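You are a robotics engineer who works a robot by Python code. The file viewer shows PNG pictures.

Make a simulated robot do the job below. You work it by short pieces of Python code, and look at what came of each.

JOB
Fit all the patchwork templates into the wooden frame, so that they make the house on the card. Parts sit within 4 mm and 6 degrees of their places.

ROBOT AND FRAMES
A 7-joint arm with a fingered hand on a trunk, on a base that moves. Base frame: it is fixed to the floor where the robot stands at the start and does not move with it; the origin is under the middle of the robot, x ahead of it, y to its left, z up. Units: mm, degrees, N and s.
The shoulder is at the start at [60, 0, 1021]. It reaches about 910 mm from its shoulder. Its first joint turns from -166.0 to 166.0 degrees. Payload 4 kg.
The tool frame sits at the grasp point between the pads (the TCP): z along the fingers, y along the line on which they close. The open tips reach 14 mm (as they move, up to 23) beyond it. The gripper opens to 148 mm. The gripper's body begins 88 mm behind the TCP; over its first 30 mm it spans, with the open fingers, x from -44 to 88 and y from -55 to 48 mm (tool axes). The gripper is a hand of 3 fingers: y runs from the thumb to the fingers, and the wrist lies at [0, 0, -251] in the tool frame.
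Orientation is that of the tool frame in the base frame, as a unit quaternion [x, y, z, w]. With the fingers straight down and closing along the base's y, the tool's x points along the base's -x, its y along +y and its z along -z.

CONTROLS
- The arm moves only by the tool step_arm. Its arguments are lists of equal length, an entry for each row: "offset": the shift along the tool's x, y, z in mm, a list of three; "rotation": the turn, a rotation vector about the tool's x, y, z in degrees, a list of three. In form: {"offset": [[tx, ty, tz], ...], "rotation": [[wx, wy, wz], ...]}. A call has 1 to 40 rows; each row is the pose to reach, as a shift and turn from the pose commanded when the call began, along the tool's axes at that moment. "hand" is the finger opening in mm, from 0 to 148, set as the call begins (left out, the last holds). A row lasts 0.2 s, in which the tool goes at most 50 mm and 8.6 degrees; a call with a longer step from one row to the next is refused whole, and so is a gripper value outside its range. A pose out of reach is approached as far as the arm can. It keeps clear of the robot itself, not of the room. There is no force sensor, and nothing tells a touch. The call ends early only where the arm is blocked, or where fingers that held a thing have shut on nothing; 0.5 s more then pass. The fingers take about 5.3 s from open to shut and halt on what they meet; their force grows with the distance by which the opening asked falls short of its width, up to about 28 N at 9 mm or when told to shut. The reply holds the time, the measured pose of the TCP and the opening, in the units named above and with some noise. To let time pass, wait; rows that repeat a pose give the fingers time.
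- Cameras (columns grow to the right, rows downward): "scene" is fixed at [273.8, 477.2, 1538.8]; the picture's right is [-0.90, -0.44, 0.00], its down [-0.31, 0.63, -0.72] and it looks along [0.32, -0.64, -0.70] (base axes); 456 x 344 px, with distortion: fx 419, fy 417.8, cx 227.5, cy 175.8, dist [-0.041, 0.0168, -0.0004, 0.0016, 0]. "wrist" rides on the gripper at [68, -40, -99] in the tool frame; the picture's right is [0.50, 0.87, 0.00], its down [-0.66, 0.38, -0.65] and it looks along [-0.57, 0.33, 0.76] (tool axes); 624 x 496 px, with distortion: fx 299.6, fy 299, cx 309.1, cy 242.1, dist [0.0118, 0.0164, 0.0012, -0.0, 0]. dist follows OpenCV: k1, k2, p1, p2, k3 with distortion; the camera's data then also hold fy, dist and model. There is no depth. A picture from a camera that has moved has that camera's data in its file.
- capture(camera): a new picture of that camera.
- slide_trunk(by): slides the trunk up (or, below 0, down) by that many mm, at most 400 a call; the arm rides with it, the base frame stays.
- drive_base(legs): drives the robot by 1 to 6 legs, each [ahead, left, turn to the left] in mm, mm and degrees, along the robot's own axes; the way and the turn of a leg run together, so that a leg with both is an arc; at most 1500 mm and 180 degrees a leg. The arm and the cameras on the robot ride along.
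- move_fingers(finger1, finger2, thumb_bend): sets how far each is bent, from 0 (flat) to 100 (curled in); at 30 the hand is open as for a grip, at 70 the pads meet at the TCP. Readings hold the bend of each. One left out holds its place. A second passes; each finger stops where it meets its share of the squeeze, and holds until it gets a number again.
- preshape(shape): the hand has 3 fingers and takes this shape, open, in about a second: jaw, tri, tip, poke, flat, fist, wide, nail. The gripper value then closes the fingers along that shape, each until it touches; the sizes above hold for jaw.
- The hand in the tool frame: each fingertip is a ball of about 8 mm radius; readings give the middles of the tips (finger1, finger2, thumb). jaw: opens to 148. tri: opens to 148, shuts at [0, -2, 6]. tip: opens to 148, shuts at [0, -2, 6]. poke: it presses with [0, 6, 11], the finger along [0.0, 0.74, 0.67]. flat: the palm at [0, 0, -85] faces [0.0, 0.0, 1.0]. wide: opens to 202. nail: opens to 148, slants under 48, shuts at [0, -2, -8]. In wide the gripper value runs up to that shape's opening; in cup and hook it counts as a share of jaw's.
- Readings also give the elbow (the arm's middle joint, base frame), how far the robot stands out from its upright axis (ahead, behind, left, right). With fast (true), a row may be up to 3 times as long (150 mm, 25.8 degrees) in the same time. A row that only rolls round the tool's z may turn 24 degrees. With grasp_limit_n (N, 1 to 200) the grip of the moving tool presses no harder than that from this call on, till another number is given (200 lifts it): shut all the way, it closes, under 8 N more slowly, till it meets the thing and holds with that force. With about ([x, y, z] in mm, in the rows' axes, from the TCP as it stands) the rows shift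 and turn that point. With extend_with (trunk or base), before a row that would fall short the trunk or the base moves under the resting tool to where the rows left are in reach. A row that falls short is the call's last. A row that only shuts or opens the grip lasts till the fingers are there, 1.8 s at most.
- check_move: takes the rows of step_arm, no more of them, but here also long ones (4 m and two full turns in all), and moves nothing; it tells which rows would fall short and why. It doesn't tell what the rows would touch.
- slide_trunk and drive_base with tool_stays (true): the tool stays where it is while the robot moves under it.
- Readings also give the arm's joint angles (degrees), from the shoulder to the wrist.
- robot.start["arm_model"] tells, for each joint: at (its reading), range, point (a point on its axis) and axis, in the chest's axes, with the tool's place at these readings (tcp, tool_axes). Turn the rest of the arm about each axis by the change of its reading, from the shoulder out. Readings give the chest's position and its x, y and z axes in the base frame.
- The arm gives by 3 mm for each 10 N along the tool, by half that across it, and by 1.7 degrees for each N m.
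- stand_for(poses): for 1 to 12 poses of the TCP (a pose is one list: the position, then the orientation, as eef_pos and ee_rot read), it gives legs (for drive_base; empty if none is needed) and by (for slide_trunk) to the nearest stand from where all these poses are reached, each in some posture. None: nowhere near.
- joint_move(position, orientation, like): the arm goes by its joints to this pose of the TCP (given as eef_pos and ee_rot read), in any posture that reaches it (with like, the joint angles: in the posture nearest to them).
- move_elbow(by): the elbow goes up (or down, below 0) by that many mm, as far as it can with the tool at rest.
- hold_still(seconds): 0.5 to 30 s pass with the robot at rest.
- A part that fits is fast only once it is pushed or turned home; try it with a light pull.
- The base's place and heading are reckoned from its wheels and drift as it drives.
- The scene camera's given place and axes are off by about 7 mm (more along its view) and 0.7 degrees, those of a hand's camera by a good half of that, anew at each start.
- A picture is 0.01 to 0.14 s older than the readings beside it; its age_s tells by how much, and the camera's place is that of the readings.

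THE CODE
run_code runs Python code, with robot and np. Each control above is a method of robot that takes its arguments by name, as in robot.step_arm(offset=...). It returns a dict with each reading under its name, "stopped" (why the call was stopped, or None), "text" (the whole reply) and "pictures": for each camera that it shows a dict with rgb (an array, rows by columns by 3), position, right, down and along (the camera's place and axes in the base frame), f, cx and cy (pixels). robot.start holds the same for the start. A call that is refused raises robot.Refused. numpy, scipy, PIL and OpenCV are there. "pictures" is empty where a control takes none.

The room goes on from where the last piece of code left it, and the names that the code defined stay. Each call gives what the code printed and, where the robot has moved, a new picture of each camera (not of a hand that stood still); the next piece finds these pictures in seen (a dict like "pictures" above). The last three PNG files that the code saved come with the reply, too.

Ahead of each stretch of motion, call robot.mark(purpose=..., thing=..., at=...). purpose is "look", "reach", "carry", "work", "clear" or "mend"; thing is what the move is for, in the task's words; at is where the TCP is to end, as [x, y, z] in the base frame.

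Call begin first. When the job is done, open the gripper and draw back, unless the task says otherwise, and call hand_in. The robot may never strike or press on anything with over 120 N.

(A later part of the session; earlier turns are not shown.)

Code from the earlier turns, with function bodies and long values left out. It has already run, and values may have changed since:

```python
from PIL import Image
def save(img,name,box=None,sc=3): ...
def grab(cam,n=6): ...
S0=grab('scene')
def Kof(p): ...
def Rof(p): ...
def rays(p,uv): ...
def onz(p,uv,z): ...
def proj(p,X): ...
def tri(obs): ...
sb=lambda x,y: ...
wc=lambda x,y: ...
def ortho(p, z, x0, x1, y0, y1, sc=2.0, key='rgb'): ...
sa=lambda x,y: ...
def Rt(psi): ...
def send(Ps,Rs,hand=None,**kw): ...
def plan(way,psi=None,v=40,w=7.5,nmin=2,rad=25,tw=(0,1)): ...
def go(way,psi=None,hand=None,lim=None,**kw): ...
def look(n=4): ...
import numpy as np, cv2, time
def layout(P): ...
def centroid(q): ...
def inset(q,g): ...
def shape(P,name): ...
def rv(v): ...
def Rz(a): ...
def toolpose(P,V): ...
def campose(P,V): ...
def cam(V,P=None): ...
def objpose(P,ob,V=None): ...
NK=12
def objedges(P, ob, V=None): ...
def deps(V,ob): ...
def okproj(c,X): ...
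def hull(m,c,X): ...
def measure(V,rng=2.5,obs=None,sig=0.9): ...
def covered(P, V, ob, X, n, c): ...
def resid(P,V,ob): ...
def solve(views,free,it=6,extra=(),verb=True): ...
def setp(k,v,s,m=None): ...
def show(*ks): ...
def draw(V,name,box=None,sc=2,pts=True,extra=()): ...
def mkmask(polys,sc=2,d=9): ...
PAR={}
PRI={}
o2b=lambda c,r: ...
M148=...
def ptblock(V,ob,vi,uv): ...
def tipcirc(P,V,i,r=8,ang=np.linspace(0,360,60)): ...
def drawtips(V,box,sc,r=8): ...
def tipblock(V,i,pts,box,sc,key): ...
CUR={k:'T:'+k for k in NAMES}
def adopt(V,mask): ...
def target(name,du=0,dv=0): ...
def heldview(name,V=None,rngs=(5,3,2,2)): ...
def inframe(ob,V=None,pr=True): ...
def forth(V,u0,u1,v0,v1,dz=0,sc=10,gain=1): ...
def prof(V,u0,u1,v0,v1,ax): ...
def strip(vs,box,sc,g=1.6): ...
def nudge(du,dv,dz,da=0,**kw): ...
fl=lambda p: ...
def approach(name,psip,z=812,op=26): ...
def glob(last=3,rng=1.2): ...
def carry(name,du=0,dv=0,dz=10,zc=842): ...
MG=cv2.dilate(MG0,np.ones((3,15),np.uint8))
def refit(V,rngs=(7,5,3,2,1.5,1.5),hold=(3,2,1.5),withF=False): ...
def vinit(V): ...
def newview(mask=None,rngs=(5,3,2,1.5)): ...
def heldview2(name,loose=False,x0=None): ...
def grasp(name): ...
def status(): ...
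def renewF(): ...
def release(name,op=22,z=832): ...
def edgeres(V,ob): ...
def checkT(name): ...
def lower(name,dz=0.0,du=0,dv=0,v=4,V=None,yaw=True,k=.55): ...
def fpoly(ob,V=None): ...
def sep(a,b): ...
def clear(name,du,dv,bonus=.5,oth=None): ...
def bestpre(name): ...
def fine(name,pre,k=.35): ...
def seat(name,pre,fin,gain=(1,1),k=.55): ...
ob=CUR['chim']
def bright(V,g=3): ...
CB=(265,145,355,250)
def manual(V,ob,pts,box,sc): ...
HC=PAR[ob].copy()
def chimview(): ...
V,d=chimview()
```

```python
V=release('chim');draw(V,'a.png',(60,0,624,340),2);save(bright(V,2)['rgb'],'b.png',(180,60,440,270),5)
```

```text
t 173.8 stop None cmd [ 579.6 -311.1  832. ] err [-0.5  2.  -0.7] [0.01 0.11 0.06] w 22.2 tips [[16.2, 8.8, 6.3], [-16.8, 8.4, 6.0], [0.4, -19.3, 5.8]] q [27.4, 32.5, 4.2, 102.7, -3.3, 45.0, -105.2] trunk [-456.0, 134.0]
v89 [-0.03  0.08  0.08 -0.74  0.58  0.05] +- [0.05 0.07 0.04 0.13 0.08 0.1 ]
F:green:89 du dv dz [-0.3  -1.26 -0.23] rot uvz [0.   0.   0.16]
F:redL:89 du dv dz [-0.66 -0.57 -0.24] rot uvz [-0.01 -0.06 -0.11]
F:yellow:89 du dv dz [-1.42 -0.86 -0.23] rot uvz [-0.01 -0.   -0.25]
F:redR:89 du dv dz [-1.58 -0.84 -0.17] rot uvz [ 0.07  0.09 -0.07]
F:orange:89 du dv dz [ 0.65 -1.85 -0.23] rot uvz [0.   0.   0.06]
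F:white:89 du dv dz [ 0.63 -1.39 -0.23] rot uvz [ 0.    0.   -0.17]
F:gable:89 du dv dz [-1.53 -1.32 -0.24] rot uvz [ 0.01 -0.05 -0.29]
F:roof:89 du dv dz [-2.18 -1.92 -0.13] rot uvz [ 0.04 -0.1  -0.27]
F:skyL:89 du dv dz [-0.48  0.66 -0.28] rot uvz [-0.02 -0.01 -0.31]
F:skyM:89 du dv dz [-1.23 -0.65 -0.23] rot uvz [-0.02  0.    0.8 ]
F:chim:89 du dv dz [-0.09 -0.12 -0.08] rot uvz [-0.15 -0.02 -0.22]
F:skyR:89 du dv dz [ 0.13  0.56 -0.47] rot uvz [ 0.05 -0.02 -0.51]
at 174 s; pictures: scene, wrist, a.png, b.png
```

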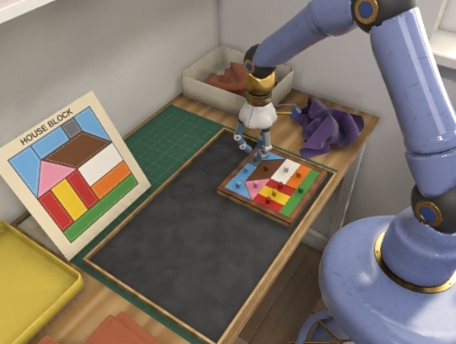

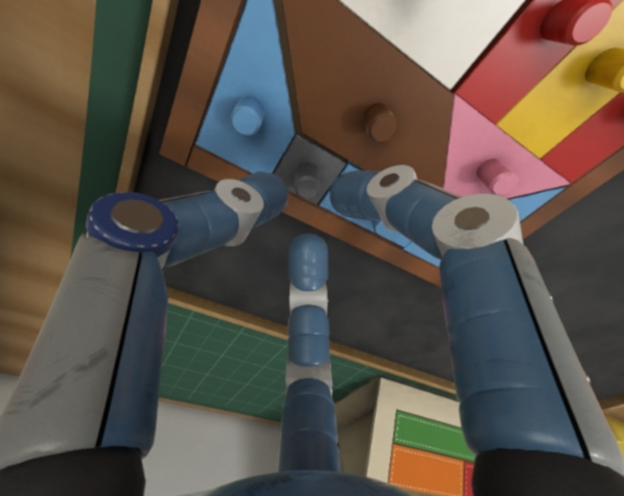

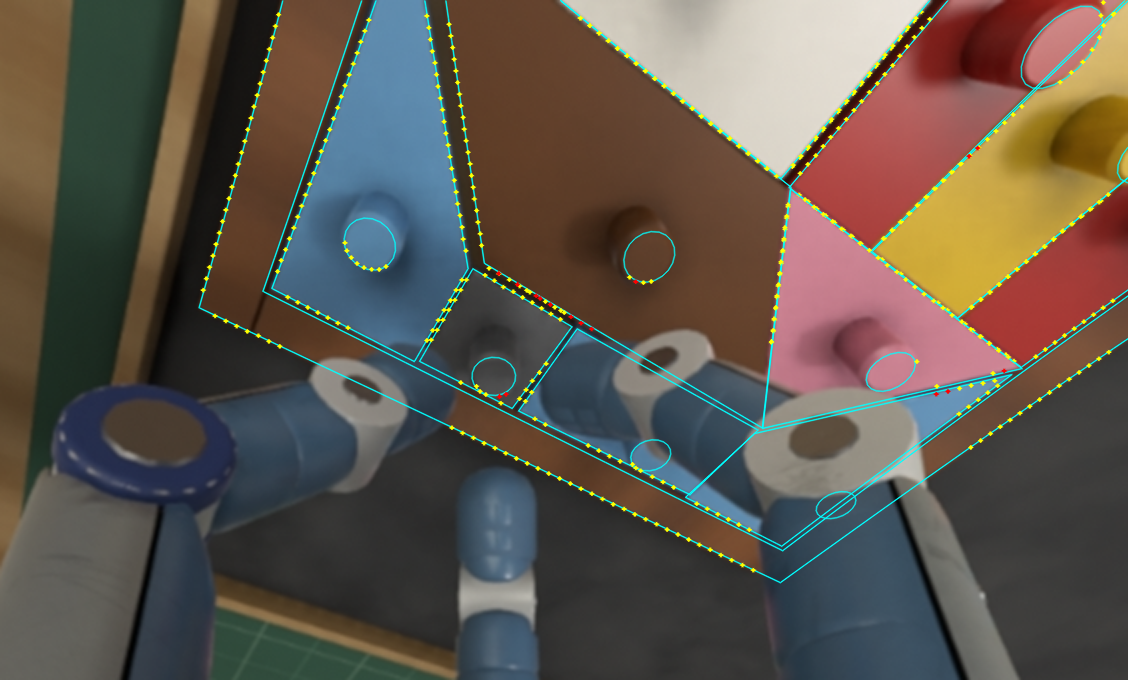

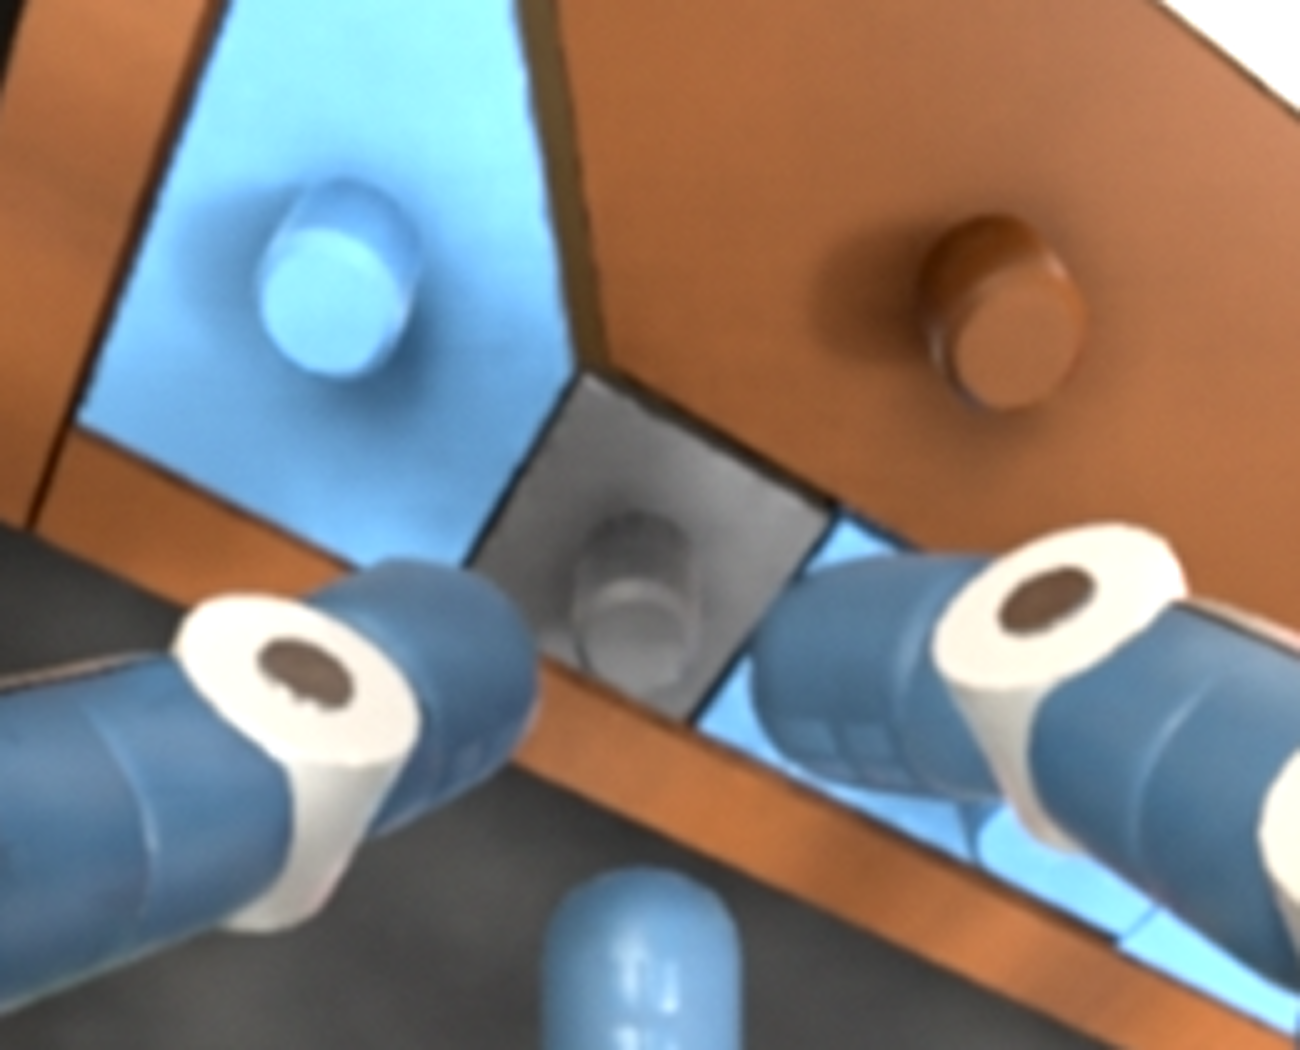

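```python
robot.mark(purpose="clear",thing="wooden frame with the finished house",at=[435,-315,935])
obs=renewF()
go([[565,-311,890],[435,-315,935]],hand=148,v=11,rad=40)
V=newview(M148)
for rng in(1.5,1.2): measure(V,rng);solve([V],['v%d'%V['id']]+obs,it=10)
status();draw(V,'a.png',(110,0,540,320),3,pts=False)
Image.fromarray(forth(V,-115,115,-115,115,sc=4.5,gain=1.2).astype(np.uint8)).save('b.png')
S2=grab('scene');save(np.hstack([S0['rgb'],S2['rgb']]),'c.png',None,2)
```

```text
t 178.2 stop None cmd [ 435. -315.  935.] err [-0.1  0.3 -0.4] [-0.11  0.01 -0.05] w 146.1 tips [[71.3, 41.1, 6.2], [-70.2, 41.3, 5.5], [0.1, -82.1, 4.9]] q [36.8, 4.4, 2.1, 123.1, -0.3, 52.4, -118.1] trunk [-456.0, 134.0]
n 446 med|r| 0.55 out 0.0
n 445 med|r| 0.53 out 0.01
F:green:90 du dv dz [-0.5  -1.06 -0.25] rot uvz [ 0.01 -0.02  0.02]
F:redL:90 du dv dz [-0.73 -0.88 -0.26] rot uvz [-0.03 -0.02 -0.1 ]
F:yellow:90 du dv dz [-1.46 -1.26 -0.25] rot uvz [-0.02  0.02 -0.13]
F:redR:90 du dv dz [-1.56 -0.96 -0.24] rot uvz [-0.05  0.03 -0.24]
F:orange:90 du dv dz [ 0.65 -0.88 -0.22] rot uvz [ 0.06 -0.04 -0.04]
F:white:90 du dv dz [ 0.48 -1.31 -0.31] rot uvz [-0.07 -0.03 -0.14]
F:gable:90 du dv dz [-1.45 -1.39 -0.25] rot uvz [-0.   -0.01 -0.14]
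F:roof:90 du dv dz [-2.13 -1.31 -0.17] rot uvz [ 0.06  0.05 -0.69]
F:skyL:90 du dv dz [-0.49  0.83 -0.23] rot uvz [-0.02 -0.01 -0.28]
F:skyM:90 du dv dz [-1.54 -0.67 -0.23] rot uvz [-0.   -0.01  0.84]
F:chim:90 du dv dz [ 0.1   0.17 -0.22] rot uvz [-0.    0.   -0.24]
F:skyR:90 du dv dz [ 0.11  0.62 -0.25] rot uvz [-0.03 -0.01 -0.69]
at 178 s; pictures: scene, wrist, a.png, b.png, c.png
```

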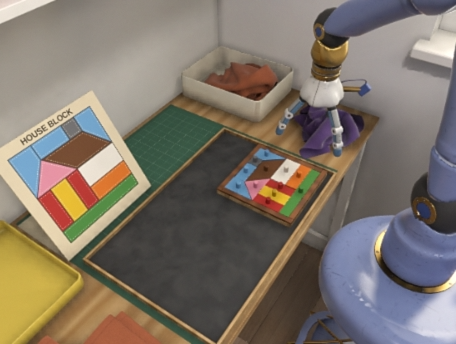

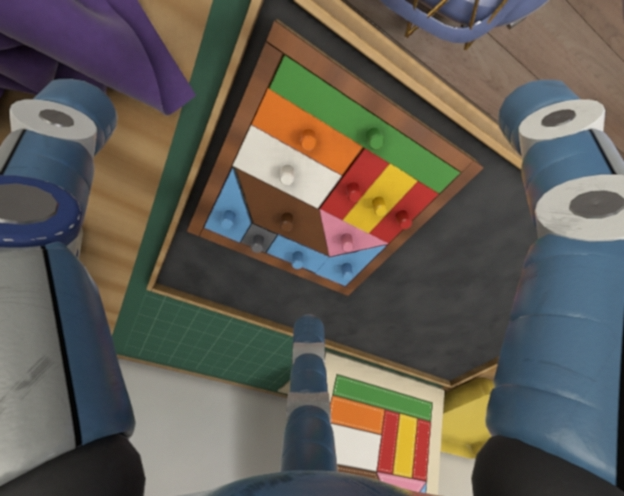

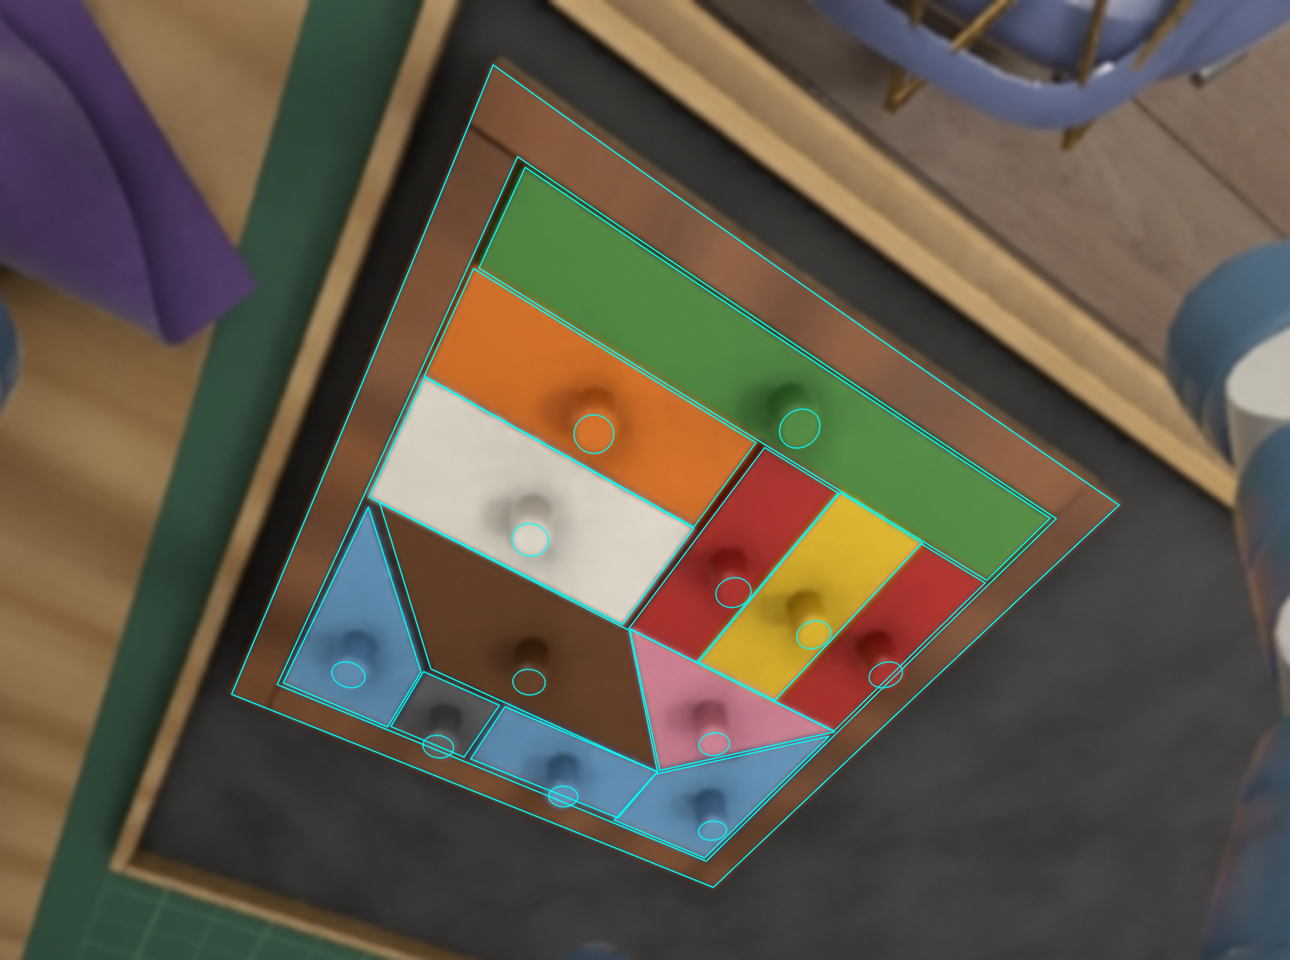

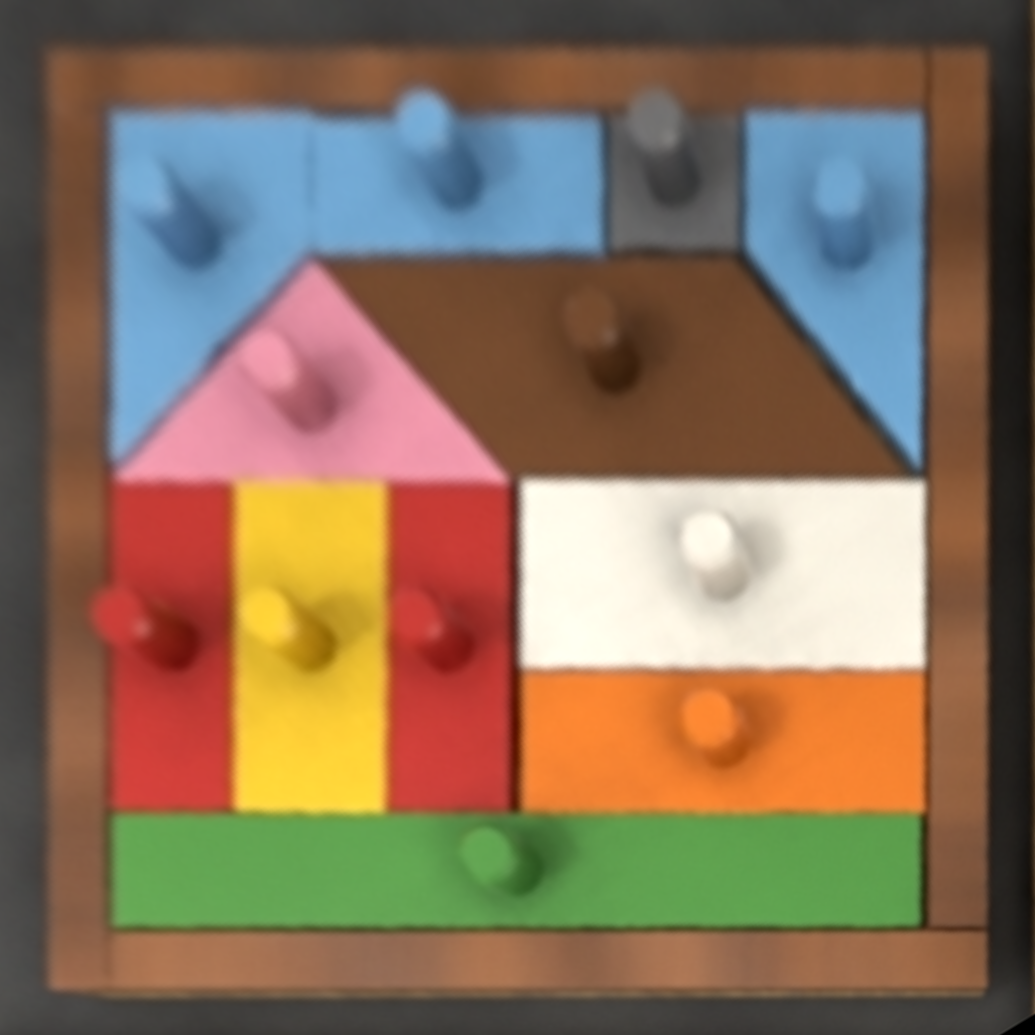

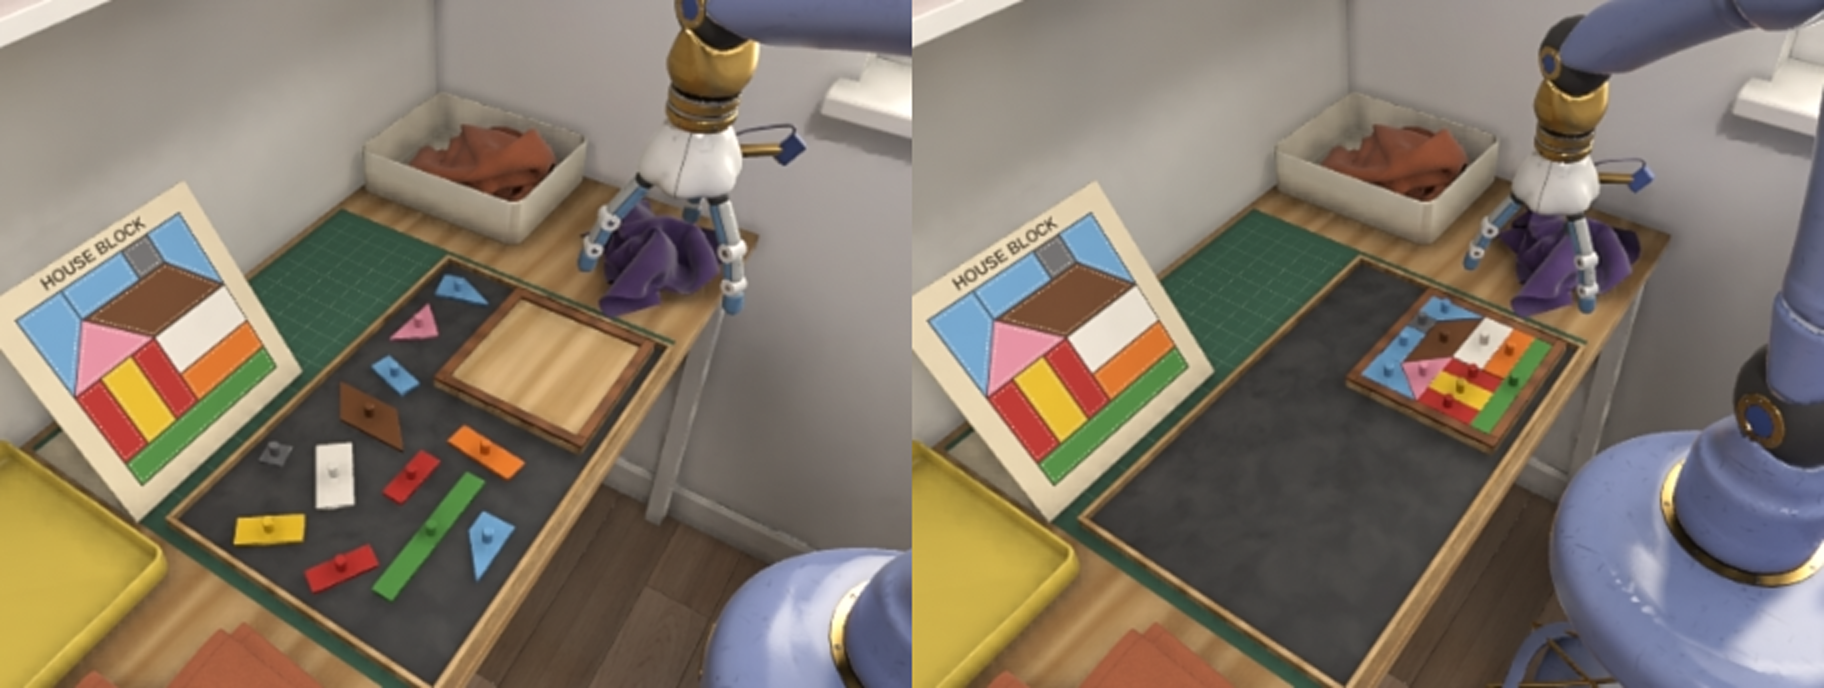

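Request:
hand_in()

```text
Handed in.
```

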